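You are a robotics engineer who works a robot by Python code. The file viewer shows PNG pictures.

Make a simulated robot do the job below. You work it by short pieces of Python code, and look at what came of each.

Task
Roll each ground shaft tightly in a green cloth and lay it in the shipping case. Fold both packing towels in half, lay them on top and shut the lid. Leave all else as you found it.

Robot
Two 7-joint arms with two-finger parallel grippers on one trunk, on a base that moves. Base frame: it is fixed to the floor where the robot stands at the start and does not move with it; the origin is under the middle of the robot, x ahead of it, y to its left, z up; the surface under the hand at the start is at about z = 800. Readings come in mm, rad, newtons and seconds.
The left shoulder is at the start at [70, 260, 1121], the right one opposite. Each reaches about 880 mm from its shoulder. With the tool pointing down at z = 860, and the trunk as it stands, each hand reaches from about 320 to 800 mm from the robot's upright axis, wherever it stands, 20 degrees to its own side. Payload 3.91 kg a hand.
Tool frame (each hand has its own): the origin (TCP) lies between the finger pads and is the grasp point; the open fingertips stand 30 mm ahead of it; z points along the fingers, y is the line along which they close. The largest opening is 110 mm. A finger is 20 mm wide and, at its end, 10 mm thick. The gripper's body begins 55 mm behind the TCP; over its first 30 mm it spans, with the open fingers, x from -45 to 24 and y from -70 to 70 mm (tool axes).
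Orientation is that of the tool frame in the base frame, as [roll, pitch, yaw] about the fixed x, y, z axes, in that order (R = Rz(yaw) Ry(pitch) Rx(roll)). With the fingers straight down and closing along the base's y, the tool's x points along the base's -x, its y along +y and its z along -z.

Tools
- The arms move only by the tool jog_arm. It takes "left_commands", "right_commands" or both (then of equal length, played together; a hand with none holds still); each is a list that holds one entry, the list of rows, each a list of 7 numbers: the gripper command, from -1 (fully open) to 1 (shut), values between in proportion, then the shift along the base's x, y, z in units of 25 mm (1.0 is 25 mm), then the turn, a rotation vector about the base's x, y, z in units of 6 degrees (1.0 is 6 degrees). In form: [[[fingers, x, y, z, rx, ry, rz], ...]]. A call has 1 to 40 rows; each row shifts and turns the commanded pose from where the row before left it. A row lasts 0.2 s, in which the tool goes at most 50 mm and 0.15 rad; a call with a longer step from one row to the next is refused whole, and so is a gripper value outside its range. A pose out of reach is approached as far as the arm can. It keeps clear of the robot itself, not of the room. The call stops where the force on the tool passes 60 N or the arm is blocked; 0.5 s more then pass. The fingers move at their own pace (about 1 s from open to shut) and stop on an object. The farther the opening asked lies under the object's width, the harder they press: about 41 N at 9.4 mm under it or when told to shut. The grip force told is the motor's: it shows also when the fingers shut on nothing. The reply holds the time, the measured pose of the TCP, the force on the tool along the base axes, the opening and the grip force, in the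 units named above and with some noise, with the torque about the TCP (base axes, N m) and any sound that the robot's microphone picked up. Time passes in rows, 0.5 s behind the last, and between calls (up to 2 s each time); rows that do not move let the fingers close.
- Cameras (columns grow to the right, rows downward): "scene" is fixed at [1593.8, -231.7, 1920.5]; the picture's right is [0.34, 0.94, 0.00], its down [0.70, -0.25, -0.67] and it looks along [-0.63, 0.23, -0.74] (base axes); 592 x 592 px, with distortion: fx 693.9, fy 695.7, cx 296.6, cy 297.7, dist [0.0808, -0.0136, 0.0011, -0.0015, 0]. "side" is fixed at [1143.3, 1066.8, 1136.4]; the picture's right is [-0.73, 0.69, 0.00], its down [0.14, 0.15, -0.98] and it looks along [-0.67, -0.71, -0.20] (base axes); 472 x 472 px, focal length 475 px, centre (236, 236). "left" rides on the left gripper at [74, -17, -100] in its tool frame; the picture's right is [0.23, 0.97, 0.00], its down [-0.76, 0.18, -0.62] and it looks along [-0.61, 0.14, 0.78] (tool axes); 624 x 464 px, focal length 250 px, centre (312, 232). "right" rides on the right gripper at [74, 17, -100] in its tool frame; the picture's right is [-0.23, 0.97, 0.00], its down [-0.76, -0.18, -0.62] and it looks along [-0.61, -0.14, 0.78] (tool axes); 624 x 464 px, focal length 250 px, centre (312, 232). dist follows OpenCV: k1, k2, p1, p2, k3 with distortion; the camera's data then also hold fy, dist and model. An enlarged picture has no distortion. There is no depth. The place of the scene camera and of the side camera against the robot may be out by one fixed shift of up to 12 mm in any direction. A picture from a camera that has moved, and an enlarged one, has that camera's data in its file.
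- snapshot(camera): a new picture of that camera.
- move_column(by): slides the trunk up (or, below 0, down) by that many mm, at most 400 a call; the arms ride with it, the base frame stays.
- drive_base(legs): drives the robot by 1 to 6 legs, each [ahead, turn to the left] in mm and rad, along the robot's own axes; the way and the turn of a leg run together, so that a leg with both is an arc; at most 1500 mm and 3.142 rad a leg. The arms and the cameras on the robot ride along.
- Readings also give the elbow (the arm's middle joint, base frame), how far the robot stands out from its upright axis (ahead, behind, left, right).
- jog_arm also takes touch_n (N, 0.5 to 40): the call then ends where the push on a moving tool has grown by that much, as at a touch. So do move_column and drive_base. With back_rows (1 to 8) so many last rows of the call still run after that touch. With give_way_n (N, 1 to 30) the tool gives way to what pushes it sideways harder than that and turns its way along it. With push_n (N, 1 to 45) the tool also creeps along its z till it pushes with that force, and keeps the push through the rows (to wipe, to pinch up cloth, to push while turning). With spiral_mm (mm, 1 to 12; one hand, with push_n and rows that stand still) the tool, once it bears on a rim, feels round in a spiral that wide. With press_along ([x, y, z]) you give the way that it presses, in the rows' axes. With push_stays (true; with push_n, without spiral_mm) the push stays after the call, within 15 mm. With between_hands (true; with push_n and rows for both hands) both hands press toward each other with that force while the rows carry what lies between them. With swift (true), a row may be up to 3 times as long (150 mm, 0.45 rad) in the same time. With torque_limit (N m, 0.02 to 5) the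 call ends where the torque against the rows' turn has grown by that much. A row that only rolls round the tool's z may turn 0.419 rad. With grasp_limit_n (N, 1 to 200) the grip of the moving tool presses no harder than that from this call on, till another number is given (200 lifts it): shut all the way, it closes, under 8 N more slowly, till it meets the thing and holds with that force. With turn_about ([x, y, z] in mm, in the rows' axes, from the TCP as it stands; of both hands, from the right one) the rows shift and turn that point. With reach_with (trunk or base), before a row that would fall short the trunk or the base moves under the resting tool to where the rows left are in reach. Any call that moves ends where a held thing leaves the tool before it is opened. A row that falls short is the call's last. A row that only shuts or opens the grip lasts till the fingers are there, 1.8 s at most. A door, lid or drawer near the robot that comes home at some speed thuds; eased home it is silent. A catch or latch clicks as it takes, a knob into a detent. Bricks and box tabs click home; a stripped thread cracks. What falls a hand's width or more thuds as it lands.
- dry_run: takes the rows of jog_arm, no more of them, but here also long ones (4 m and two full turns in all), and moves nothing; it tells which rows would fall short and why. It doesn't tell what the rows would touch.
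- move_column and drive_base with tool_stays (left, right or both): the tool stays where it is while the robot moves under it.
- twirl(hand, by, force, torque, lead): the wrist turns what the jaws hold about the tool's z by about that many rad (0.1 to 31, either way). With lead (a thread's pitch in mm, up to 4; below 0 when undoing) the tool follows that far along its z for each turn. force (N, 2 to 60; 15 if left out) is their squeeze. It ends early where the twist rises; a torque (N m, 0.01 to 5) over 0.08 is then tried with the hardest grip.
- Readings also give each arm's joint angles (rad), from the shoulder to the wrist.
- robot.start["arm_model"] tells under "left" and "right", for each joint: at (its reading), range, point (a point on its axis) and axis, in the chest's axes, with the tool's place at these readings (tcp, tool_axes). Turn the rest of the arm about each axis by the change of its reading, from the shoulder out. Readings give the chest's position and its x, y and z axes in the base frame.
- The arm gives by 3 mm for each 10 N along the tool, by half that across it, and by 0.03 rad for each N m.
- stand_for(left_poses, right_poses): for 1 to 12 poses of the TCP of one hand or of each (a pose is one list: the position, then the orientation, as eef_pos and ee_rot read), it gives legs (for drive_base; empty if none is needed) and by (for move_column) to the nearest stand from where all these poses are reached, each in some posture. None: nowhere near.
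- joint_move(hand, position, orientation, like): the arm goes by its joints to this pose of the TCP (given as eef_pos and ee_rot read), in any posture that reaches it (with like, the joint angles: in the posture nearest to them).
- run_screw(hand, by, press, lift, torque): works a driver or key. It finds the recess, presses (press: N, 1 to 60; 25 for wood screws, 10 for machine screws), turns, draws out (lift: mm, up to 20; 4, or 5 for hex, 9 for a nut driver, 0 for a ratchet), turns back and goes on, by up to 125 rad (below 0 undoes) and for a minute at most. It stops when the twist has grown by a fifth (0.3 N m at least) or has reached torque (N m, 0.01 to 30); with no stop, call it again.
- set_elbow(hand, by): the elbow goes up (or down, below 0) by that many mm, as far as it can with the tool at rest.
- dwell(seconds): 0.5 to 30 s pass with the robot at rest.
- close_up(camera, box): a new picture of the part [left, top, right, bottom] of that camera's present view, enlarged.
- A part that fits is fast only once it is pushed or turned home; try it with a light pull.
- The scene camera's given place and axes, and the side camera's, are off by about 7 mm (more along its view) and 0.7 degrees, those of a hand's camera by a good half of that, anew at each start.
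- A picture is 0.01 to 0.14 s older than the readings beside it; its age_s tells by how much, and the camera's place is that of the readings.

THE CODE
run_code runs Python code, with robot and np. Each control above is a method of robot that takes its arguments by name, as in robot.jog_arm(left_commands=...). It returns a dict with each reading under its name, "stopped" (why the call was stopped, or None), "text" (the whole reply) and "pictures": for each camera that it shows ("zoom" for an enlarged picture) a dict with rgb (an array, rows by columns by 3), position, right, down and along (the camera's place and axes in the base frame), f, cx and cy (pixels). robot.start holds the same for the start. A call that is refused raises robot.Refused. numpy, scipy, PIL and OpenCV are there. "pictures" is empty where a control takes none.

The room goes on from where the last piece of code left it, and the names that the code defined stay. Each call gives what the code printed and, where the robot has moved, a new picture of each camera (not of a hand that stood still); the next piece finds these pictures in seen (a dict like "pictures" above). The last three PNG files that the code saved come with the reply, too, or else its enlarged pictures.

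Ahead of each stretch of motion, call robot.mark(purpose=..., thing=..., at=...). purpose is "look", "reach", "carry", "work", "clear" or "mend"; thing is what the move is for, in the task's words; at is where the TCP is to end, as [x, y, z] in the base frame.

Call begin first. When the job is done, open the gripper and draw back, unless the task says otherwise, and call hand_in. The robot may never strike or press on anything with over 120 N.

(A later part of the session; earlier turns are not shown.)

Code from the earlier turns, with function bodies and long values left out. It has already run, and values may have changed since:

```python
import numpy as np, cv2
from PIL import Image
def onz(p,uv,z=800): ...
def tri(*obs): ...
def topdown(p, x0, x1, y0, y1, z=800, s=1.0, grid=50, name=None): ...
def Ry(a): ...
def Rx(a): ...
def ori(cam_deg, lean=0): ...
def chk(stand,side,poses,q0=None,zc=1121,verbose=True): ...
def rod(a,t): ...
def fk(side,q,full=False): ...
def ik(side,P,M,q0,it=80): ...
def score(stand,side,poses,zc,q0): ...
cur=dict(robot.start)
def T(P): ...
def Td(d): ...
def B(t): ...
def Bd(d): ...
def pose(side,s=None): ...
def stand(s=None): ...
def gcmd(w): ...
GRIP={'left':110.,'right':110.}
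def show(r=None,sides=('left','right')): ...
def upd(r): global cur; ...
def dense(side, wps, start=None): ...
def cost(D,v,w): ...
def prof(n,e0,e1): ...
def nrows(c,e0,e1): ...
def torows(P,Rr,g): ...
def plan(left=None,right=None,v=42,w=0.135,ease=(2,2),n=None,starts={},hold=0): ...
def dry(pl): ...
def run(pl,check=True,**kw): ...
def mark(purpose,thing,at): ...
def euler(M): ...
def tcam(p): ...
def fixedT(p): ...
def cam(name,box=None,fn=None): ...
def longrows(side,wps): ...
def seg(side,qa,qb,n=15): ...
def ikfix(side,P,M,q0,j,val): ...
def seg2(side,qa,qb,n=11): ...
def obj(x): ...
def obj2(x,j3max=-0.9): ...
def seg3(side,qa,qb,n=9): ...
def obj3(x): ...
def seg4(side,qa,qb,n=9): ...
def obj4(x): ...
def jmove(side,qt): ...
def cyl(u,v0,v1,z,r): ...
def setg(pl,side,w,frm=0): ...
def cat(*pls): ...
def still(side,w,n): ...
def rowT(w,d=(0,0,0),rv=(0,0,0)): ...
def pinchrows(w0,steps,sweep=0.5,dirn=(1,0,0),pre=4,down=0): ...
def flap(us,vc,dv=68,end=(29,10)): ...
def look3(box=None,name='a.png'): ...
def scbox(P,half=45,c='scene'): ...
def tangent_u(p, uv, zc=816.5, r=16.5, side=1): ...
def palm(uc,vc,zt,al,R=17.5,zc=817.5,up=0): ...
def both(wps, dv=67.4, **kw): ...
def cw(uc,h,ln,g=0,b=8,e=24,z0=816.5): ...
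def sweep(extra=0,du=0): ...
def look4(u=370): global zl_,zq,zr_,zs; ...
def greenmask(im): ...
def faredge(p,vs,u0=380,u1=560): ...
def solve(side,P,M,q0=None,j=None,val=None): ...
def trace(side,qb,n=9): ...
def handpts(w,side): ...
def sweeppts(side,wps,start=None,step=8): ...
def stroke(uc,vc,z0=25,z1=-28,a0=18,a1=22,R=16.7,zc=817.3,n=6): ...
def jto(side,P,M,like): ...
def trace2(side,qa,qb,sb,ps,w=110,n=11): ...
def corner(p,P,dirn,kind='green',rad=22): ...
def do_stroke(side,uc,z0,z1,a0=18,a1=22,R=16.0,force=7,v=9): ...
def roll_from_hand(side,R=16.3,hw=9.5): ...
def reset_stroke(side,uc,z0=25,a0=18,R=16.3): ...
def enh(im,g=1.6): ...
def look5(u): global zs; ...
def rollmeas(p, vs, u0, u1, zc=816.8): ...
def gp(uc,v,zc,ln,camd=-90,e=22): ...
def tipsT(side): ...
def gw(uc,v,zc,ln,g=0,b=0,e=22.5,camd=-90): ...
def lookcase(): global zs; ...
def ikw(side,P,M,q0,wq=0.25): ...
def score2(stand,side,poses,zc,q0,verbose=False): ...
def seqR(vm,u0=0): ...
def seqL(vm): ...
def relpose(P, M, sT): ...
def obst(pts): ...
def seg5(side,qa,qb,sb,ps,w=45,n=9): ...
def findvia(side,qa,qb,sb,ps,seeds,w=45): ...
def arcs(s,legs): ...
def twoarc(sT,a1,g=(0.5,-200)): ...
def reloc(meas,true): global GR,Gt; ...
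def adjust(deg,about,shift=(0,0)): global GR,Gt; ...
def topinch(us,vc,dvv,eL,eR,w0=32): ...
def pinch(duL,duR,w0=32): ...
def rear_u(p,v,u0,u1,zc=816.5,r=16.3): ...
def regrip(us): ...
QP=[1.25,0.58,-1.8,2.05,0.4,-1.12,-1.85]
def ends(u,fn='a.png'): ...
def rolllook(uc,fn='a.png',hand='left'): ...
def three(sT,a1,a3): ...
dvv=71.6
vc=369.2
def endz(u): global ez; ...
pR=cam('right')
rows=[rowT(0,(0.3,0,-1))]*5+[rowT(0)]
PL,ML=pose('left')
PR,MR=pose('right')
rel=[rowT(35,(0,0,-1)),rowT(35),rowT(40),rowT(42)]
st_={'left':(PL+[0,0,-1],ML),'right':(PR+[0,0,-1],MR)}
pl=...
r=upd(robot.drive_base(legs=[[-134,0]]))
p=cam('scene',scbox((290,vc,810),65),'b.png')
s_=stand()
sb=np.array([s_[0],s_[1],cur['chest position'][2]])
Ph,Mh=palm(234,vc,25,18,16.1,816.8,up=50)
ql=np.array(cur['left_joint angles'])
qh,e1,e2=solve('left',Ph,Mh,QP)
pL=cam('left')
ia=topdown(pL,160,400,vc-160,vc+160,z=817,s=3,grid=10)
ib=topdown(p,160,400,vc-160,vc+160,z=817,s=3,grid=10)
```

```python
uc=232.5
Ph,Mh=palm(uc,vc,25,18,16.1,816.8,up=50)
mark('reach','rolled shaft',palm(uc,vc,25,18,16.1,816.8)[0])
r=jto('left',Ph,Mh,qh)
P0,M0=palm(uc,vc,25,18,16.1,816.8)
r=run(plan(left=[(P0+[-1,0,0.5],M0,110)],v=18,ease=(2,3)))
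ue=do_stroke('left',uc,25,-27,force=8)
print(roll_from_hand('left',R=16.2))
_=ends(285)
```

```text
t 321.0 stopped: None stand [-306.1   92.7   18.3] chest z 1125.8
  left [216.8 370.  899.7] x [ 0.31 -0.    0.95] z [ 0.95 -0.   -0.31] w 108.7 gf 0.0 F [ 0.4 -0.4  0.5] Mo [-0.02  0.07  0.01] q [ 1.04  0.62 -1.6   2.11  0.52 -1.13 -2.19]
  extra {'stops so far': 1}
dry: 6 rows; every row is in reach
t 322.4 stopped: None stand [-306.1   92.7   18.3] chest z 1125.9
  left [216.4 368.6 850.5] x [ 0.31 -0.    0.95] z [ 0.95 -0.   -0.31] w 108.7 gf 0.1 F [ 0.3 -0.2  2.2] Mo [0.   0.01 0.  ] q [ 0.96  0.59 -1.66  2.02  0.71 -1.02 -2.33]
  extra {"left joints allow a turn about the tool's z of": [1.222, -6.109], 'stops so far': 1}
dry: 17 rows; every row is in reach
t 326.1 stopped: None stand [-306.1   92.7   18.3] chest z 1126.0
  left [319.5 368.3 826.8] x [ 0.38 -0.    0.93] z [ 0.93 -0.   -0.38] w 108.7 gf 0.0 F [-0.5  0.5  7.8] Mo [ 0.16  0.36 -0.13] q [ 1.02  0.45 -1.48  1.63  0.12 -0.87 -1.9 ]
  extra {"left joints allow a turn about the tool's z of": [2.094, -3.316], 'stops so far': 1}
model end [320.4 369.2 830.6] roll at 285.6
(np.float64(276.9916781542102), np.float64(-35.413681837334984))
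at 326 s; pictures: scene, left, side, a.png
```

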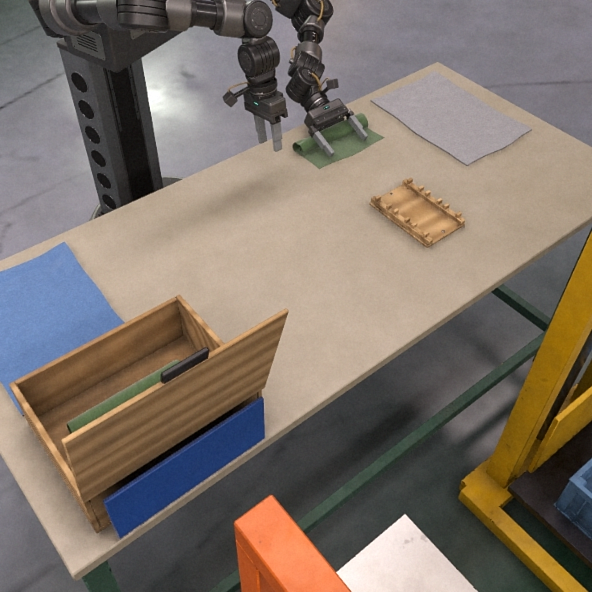

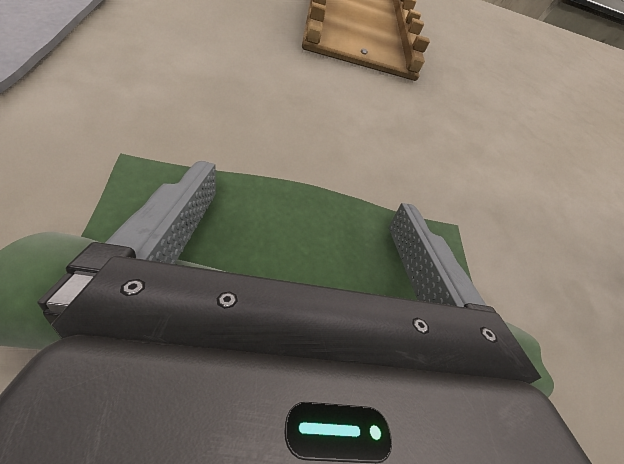

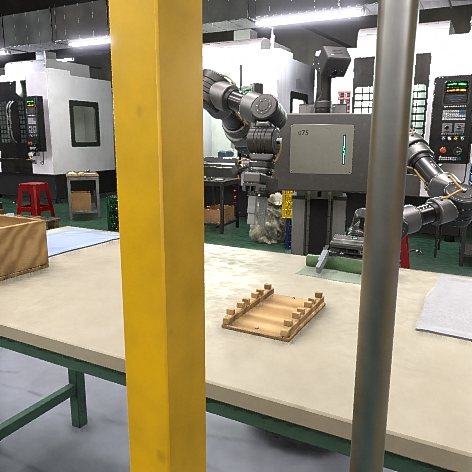

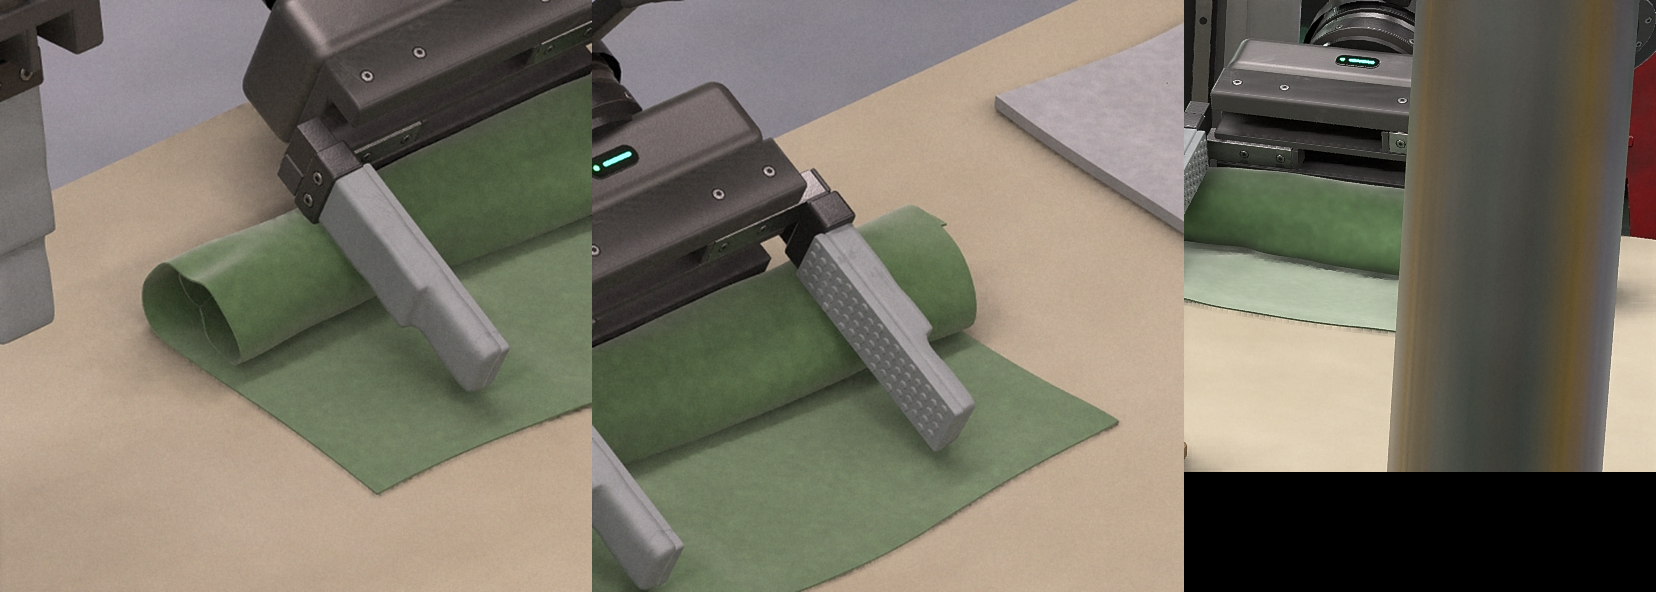

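```python
uc=274
r=reset_stroke('left',uc,R=16.7)
rolllook(280)
```

```text
dry: 7 rows; every row is in reach
t 328.0 stopped: None stand [-306.1   92.7   18.3] chest z 1125.9
  left [257.9 369.6 848.6] x [ 0.3  -0.    0.95] z [ 0.95  0.01 -0.3 ] w 108.7 gf 0.0 F [ 0.6 -0.4  4.9] Mo [ 0.18 -0.04  0.01] q [ 0.99  0.55 -1.61  1.88  0.51 -0.98 -2.15]
  extra {"left joints allow a turn about the tool's z of": [1.571, -4.538], 'stops so far': 1}
at 328 s; pictures: scene, left, side, a.png
```

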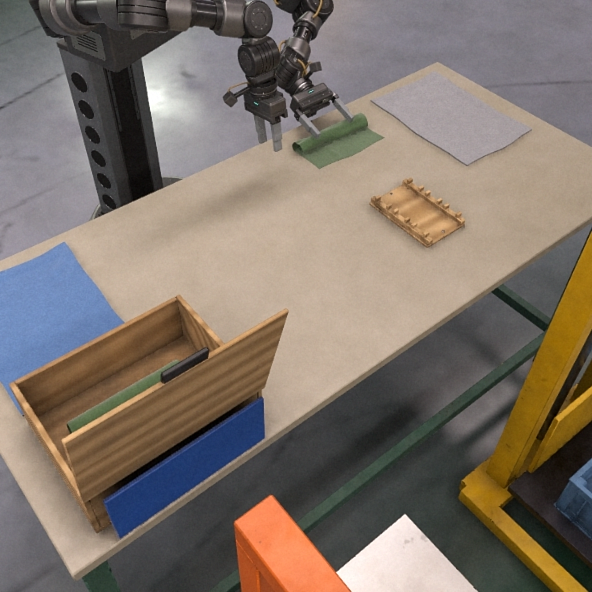

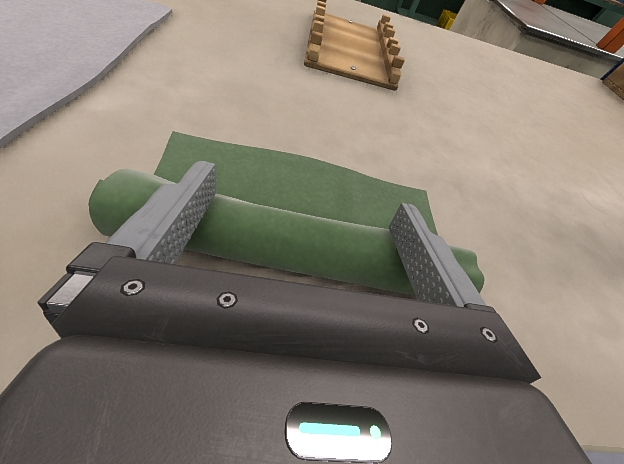

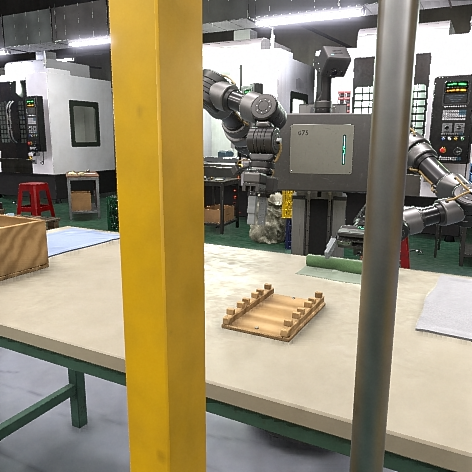

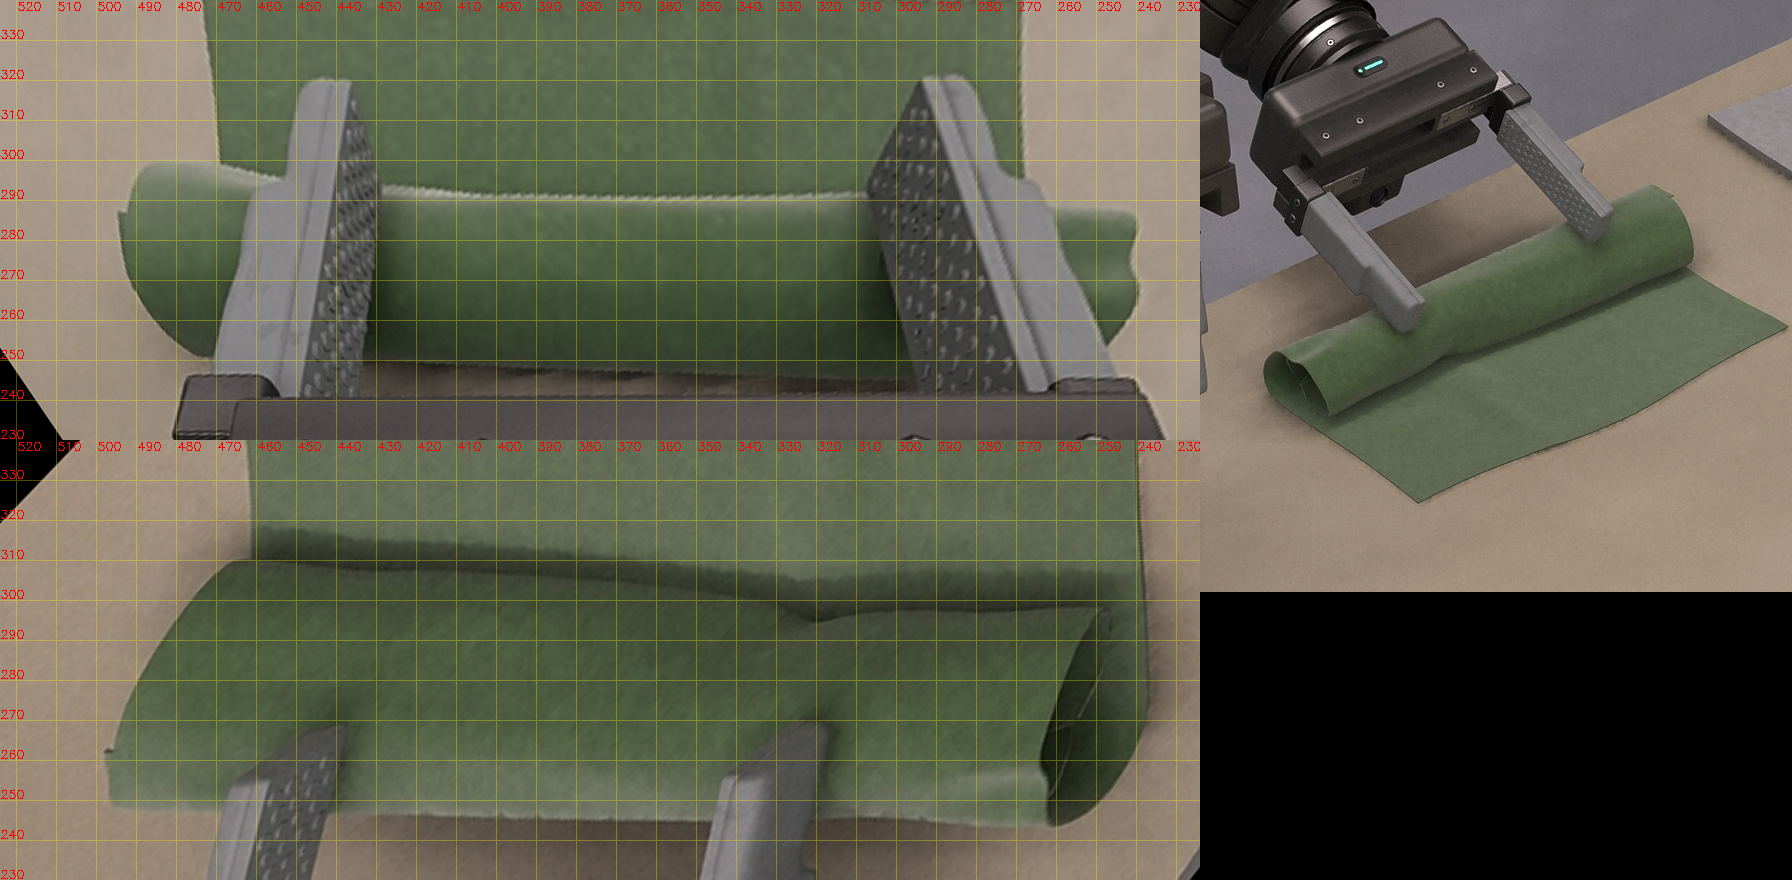

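```python
ue=do_stroke('left',269,20,-27,force=8)
uc,zt=roll_from_hand('left',R=16.6);print(uc,zt)
_=ends(318,'b.png')
uc=uc-3
r=reset_stroke('left',uc,R=17.1)
rolllook(320)
```

```text
dry: 16 rows; every row is in reach
t 331.6 stopped: None stand [-306.1   92.7   18.3] chest z 1125.9
  left [352.2 369.4 832.1] x [ 0.37 -0.    0.93] z [ 0.93  0.01 -0.37] w 108.7 gf 0.0 F [ 0.7 -0.1  4.6] Mo [ 0.24  0.13 -0.02] q [ 1.04  0.39 -1.44  1.5   0.07 -0.82 -1.88]
  extra {"left joints allow a turn about the tool's z of": [2.269, -3.142], 'stops so far': 1}
model end [351.9 369.2 830.6] roll at 317.1
320.09715417820297 -24.204721619477336
dry: 6 rows; every row is in reach
t 333.1 stopped: None stand [-306.1   92.7   18.3] chest z 1125.8
  left [301.7 369.4 850.3] x [0.31 0.01 0.95] z [ 0.95 -0.   -0.31] w 108.7 gf 0.1 F [0.3 0.5 2.3] Mo [ 0.05  0.09 -0.07] q [ 1.02  0.49 -1.52  1.74  0.29 -0.91 -2.  ]
  extra {"left joints allow a turn about the tool's z of": [1.92, -3.665], 'stops so far': 1}
at 333 s; pictures: scene, left, side, b.png, a.png
```

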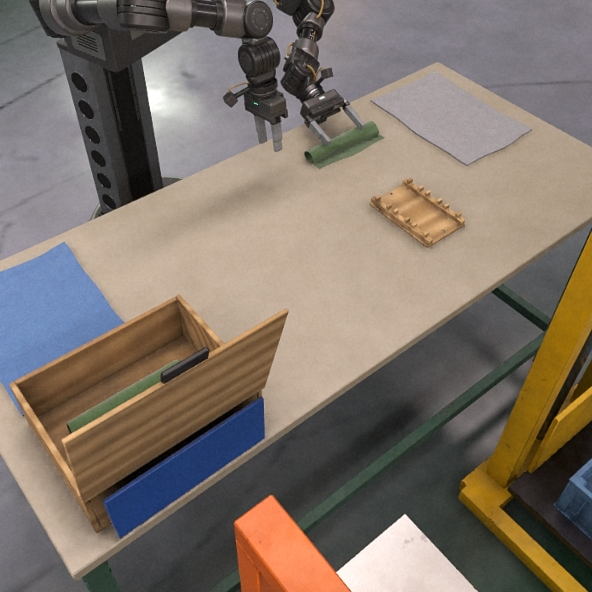

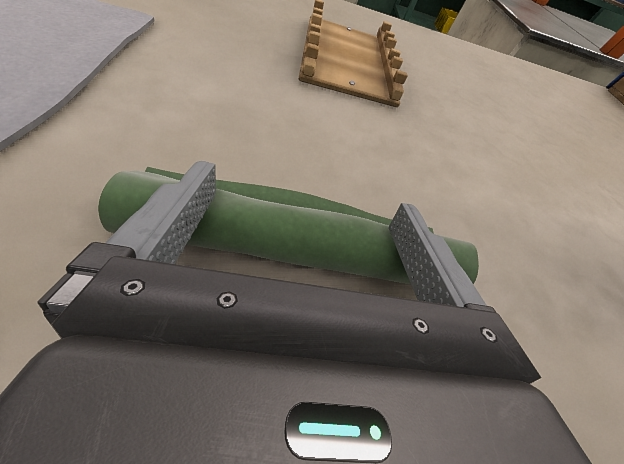

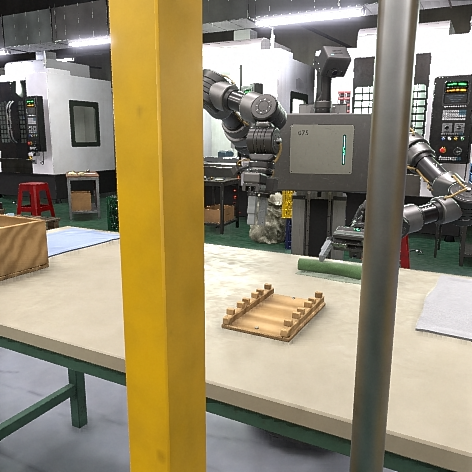

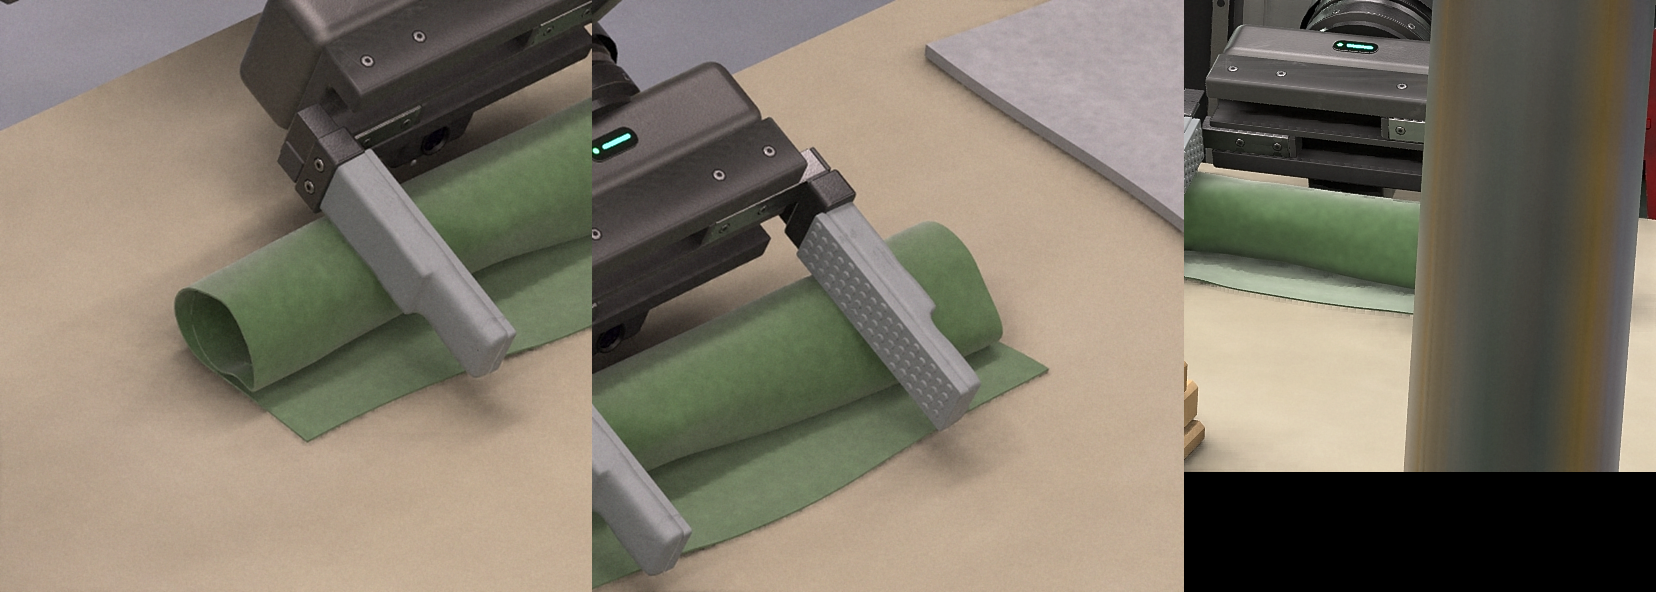

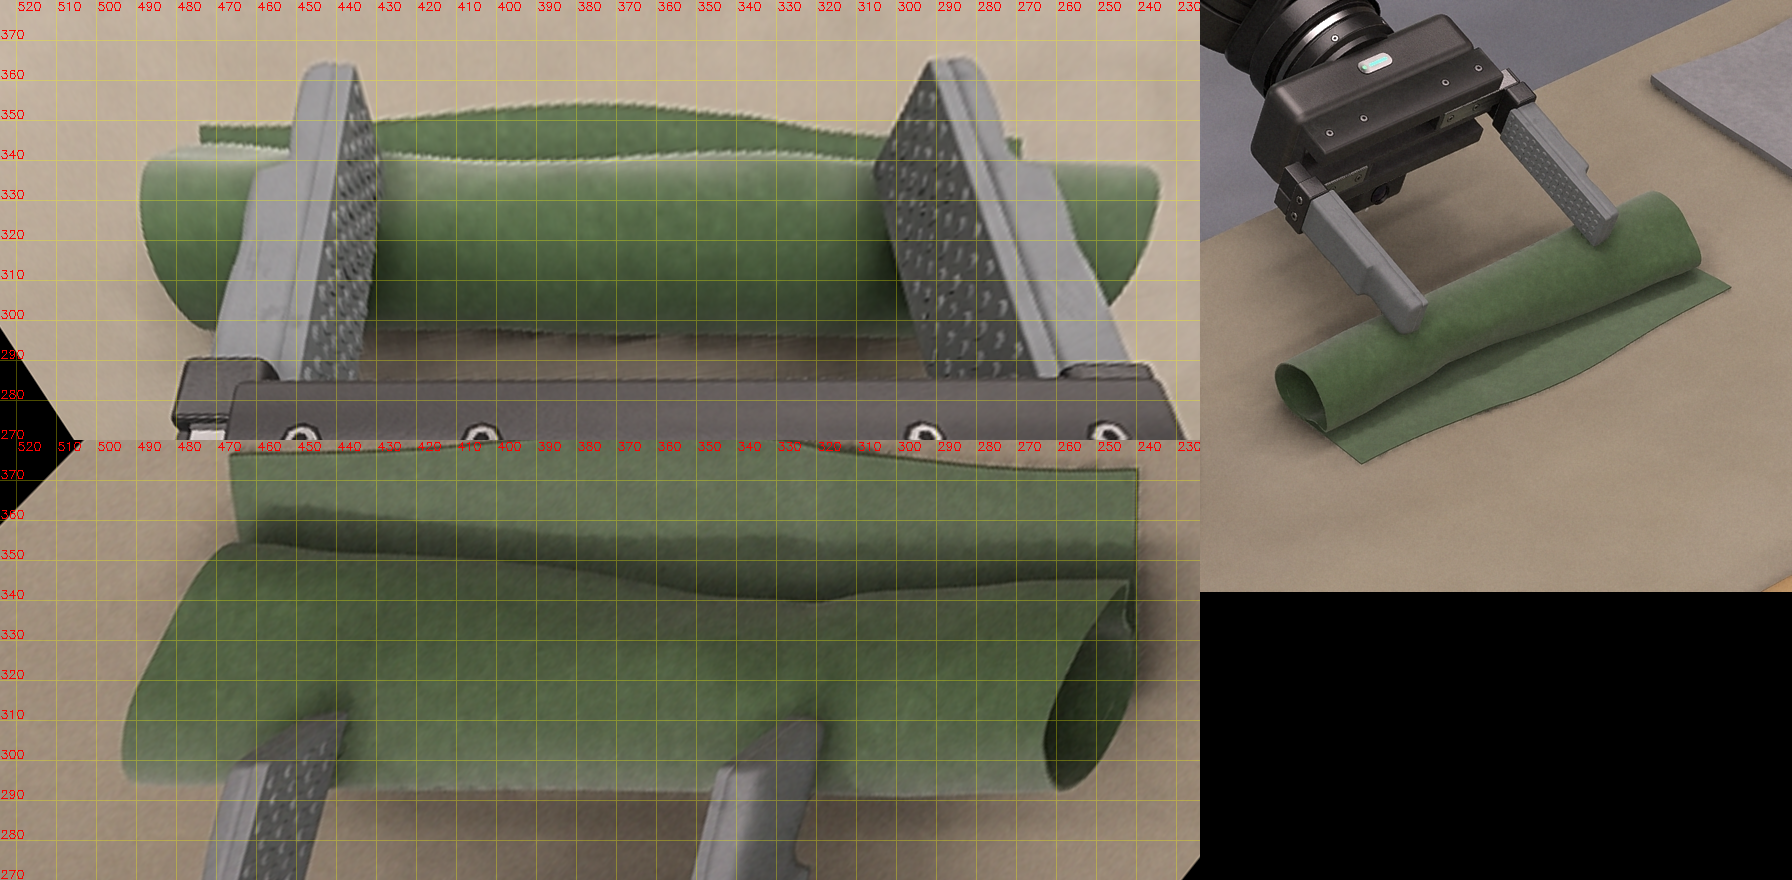

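```python
ue=do_stroke('left',317,25,-30,force=8)
uc,zt=roll_from_hand('left',R=16.8);print(uc,zt)
_=ends(370,'b.png')
uc=uc-3.5
r=reset_stroke('left',uc,R=17.2)
rolllook(372)
```

```text
dry: 18 rows; every row is in reach
t 337.2 stopped: None stand [-306.1   92.7   18.3] chest z 1125.8
  left [411.1 369.2 830.8] x [ 0.37 -0.    0.93] z [ 0.93 -0.01 -0.37] w 108.7 gf 0.1 F [ 1.1 -0.2  4.6] Mo [ 0.11  0.15 -0.01] q [ 1.09  0.26 -1.4   1.22 -0.01 -0.65 -1.85]
  extra {"left joints allow a turn about the tool's z of": [2.269, -2.967], 'stops so far': 1}
model end [410.7 369.2 829.5] roll at 373.1
375.0237064625511 -28.27370054070819
dry: 6 rows; every row is in reach
t 338.8 stopped: None stand [-306.1   92.7   18.3] chest z 1125.9
  left [355.9 369.5 851.2] x [0.3  0.   0.95] z [ 0.95  0.   -0.3 ] w 108.7 gf 0.0 F [0.8 0.1 3.4] Mo [ 0.01 -0.03  0.03] q [ 1.06  0.4  -1.48  1.52  0.17 -0.8  -1.92]
  extra {"left joints allow a turn about the tool's z of": [2.094, -3.142], 'stops so far': 1}
at 339 s; pictures: scene, left, side, b.png, a.png
```

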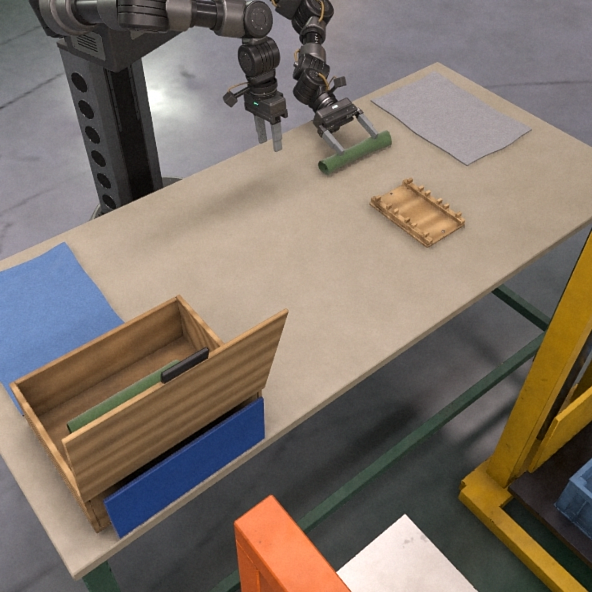

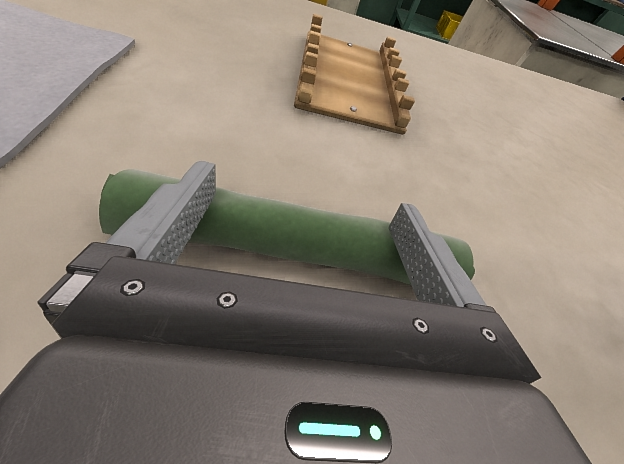

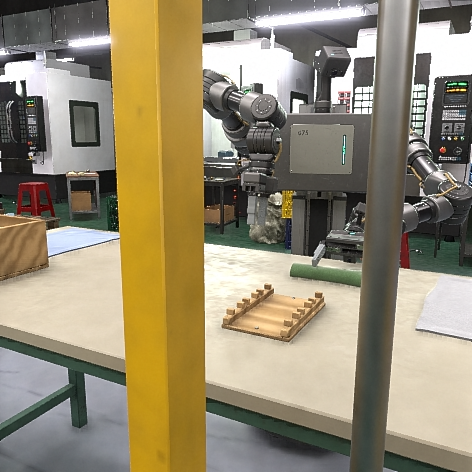

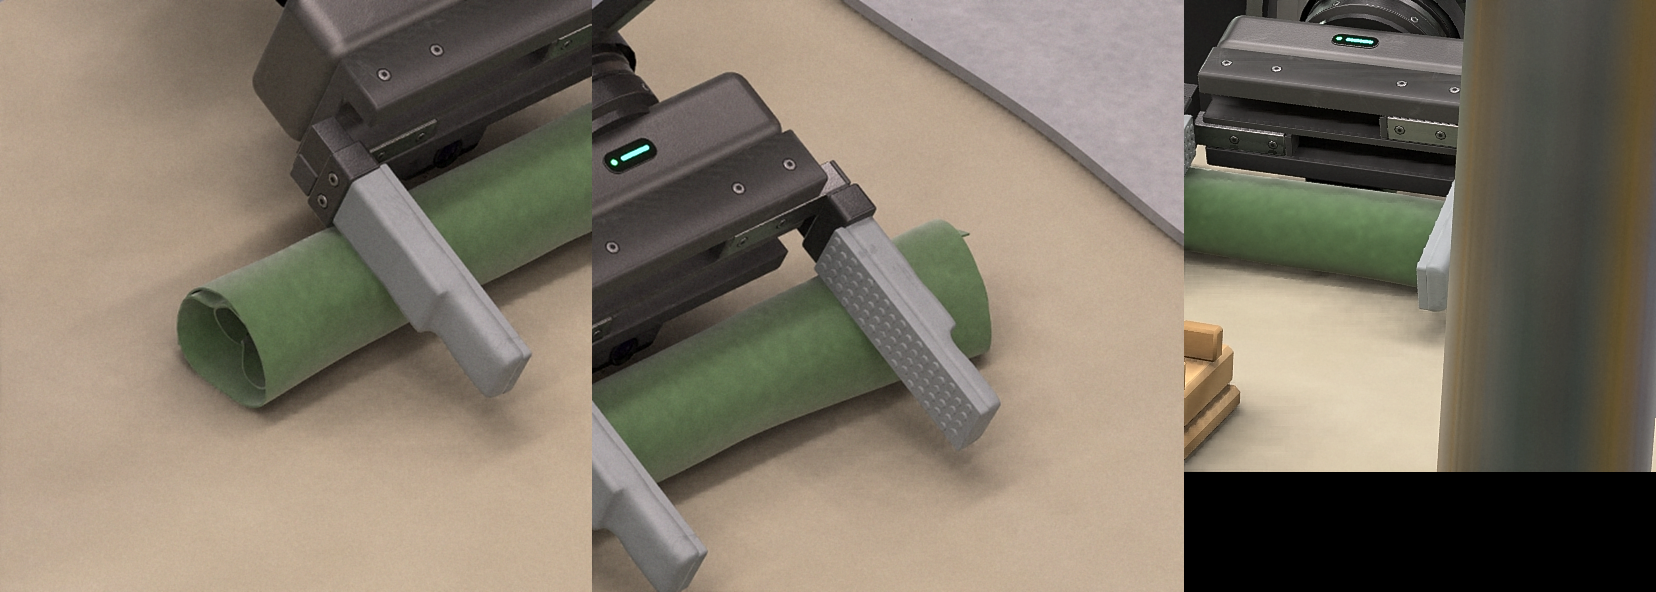

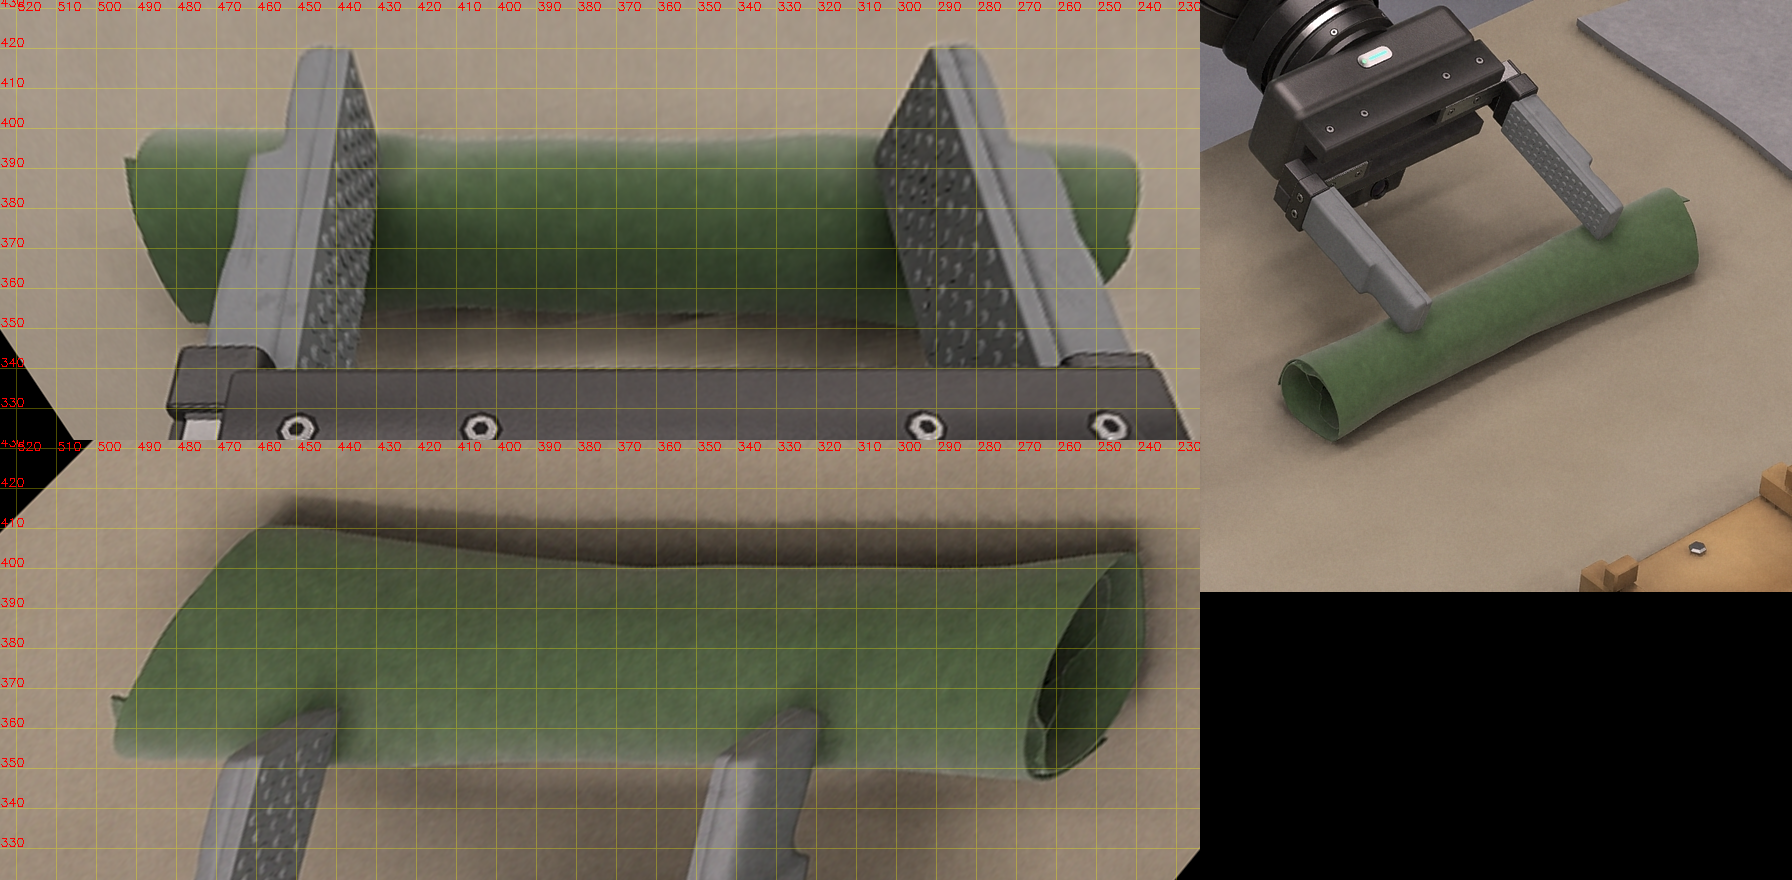

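```python
ue=do_stroke('left',375,28,-27,force=8)
uc,zt=roll_from_hand('left',R=16.8);print(uc,zt)
_=ends(430,'b.png')
```

```text
dry: 18 rows; every row is in reach
t 342.9 stopped: None stand [-306.1   92.7   18.3] chest z 1125.9
  left [465.6 369.8 831.2] x [0.37 0.   0.93] z [ 0.93  0.01 -0.37] w 108.7 gf 0.1 F [ 0.7 -0.5  6.1] Mo [ 0.02  0.24 -0.01] q [ 1.14  0.1  -1.4   0.86 -0.05 -0.47 -1.84]
  extra {"left joints allow a turn about the tool's z of": [2.269, -2.967], 'stops so far': 1}
model end [465.9 369.2 830.6] roll at 431.1
430.51079162836874 -27.205083875713022
at 343 s; pictures: scene, left, side, b.png
```

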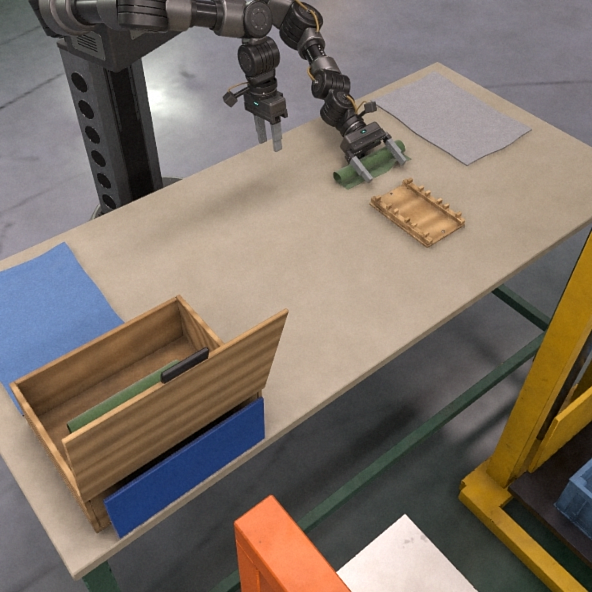

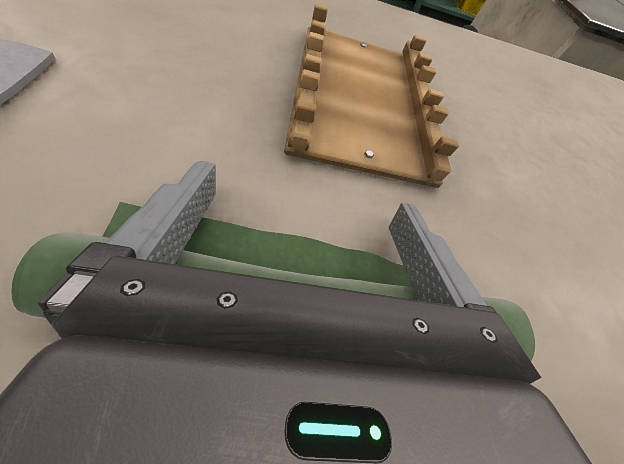

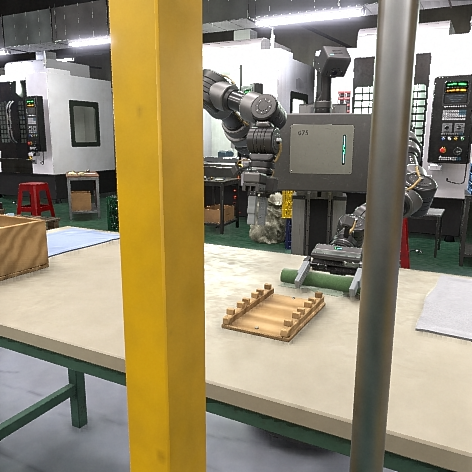

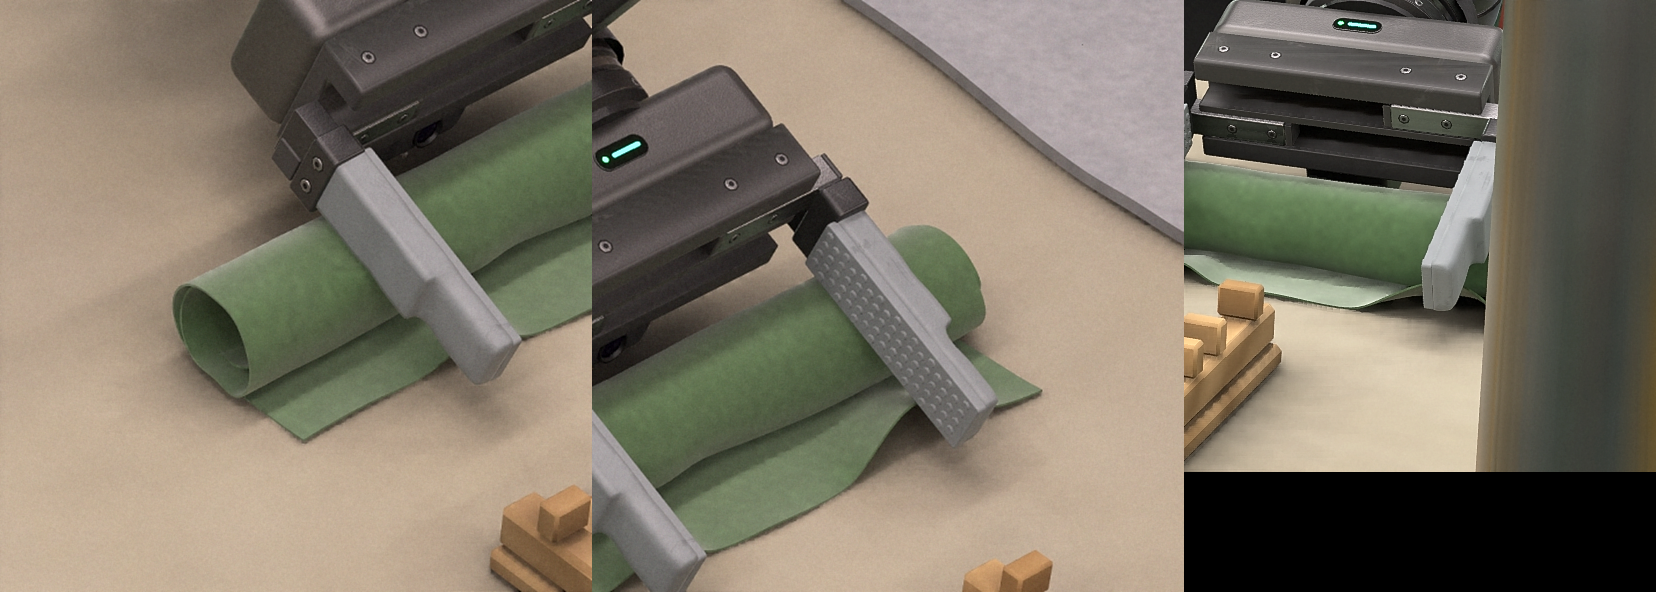

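```python
uc=429
r=reset_stroke('left',uc,R=17.1)
rolllook(435)
b=cam('scene',scbox((440,vc,815),55))
ic=topdown(b,400,520,vc-145,vc+155,z=801,s=4,grid=10);Image.fromarray(ic).save('b.png')
```

```text
dry: 6 rows; every row is in reach
t 344.5 stopped: None stand [-306.1   92.7   18.3] chest z 1125.8
  left [413.4 368.8 848.8] x [0.31 0.   0.95] z [ 0.95 -0.   -0.31] w 108.7 gf 0.1 F [0.2 0.2 0.8] Mo [-0.04  0.11 -0.05] q [ 1.1   0.27 -1.44  1.24  0.08 -0.65 -1.87]
  extra {"left joints allow a turn about the tool's z of": [2.269, -2.967], 'stops so far': 1}
at 344 s; pictures: scene, left, side, a.png, b.png
```

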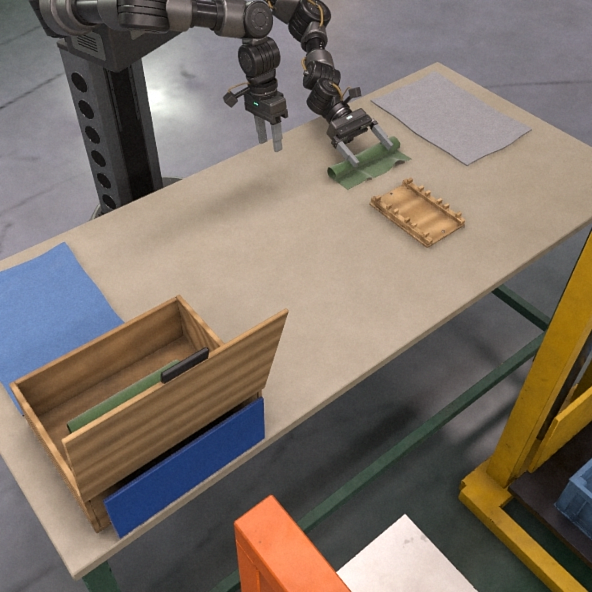

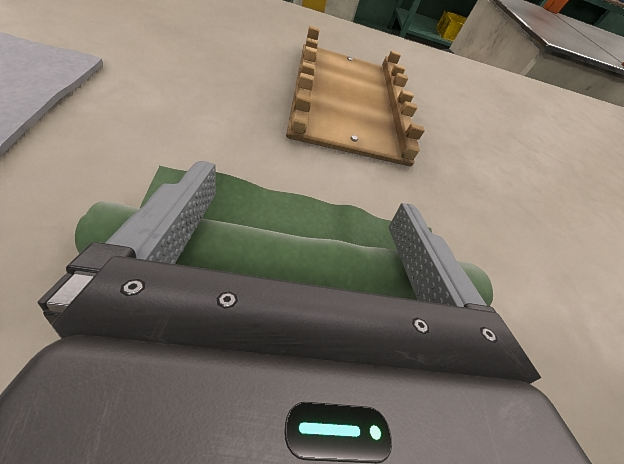

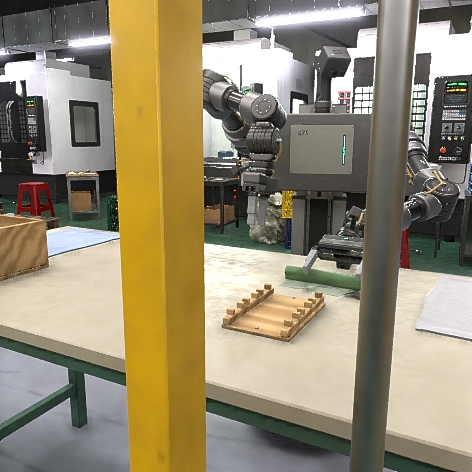

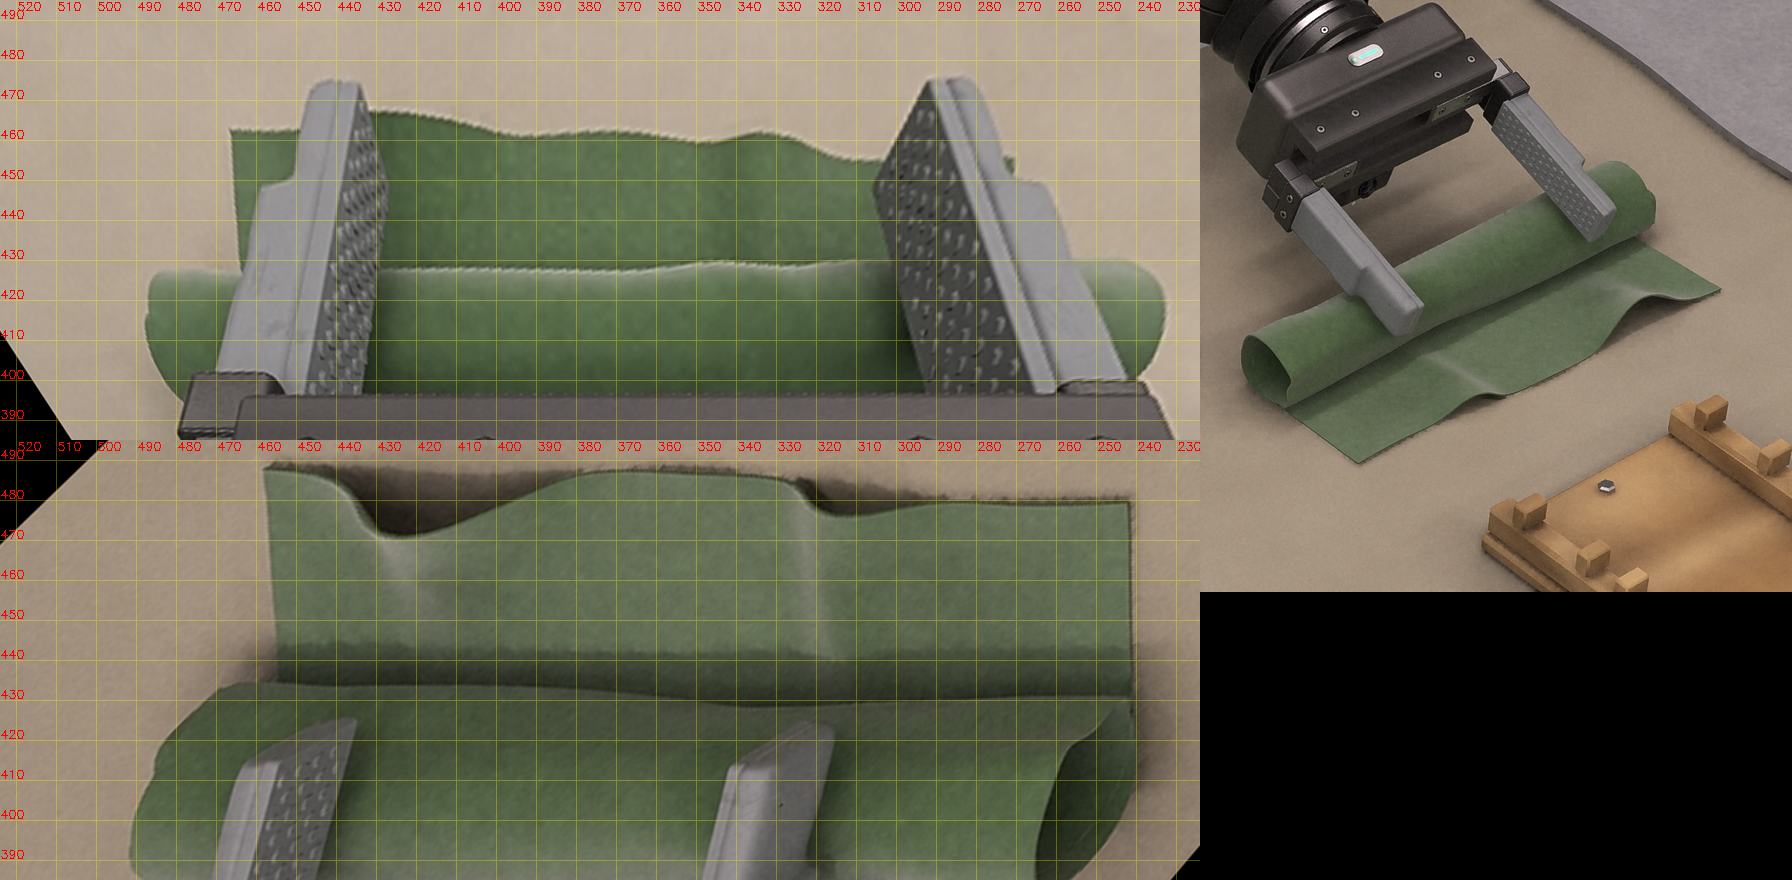

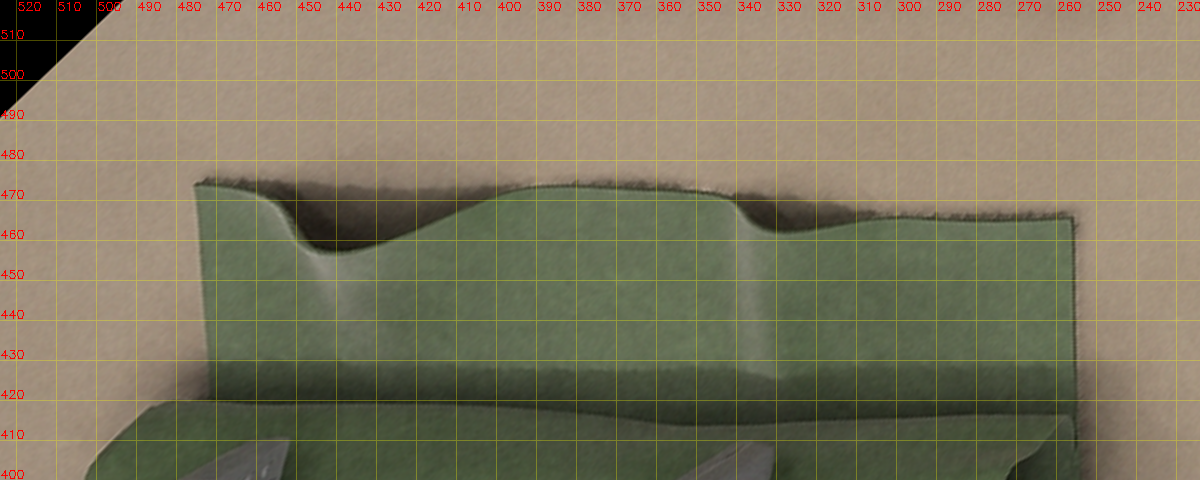

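```python
uc=408.5
Ps,Ms=palm(uc,vc,24,18,16.4,817)
P,M=pose('left')
mark('reach','rolled shaft',Ps)
r=run(plan(left=[(Ps+[2,0,4],Ms,110,4),(Ps+[0,0,0.5],Ms,110)],v=12,ease=(2,2)))
ue=do_stroke('left',uc,24,-26,force=8)
print(roll_from_hand('left',R=16.8))
b=cam('scene',scbox((460,vc,815),55))
ib=topdown(b,400,520,vc-145,vc+155,z=817,s=4,grid=10)
ic=topdown(b,400,520,vc-145,vc+155,z=801,s=4,grid=10)
Image.fromarray(np.vstack([ib,ic])).save('a.png')
_=ends(460,'b.png')
```

```text
dry: 4 rows; every row is in reach
t 345.5 stopped: None stand [-306.1   92.7   18.3] chest z 1125.8
  left [393.6 369.4 849.9] x [0.31 0.   0.95] z [ 0.95 -0.   -0.31] w 108.7 gf 0.0 F [0.4 0.1 0.9] Mo [-0.02  0.08 -0.03] q [ 1.08  0.32 -1.45  1.35  0.1  -0.71 -1.88]
  extra {"left joints allow a turn about the tool's z of": [2.269, -3.142], 'stops so far': 1}
dry: 17 rows; every row is in reach
t 349.1 stopped: None stand [-306.1   92.7   18.3] chest z 1125.9
  left [493.6 369.8 831.4] x [0.37 0.01 0.93] z [ 0.93 -0.   -0.37] w 108.7 gf 0.1 F [1.  0.1 6.4] Mo [-0.22  0.28  0.04] q [ 1.18 -0.03 -1.4   0.56 -0.06 -0.3  -1.83]
  extra {"left joints allow a turn about the tool's z of": [2.269, -3.316], 'stops so far': 1}
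model end [493.5 369.2 831. ] roll at 459.6
(np.float64(459.0195999880892), np.float64(-26.677871953468347))
at 350 s; pictures: scene, left, side, a.png, b.png
```

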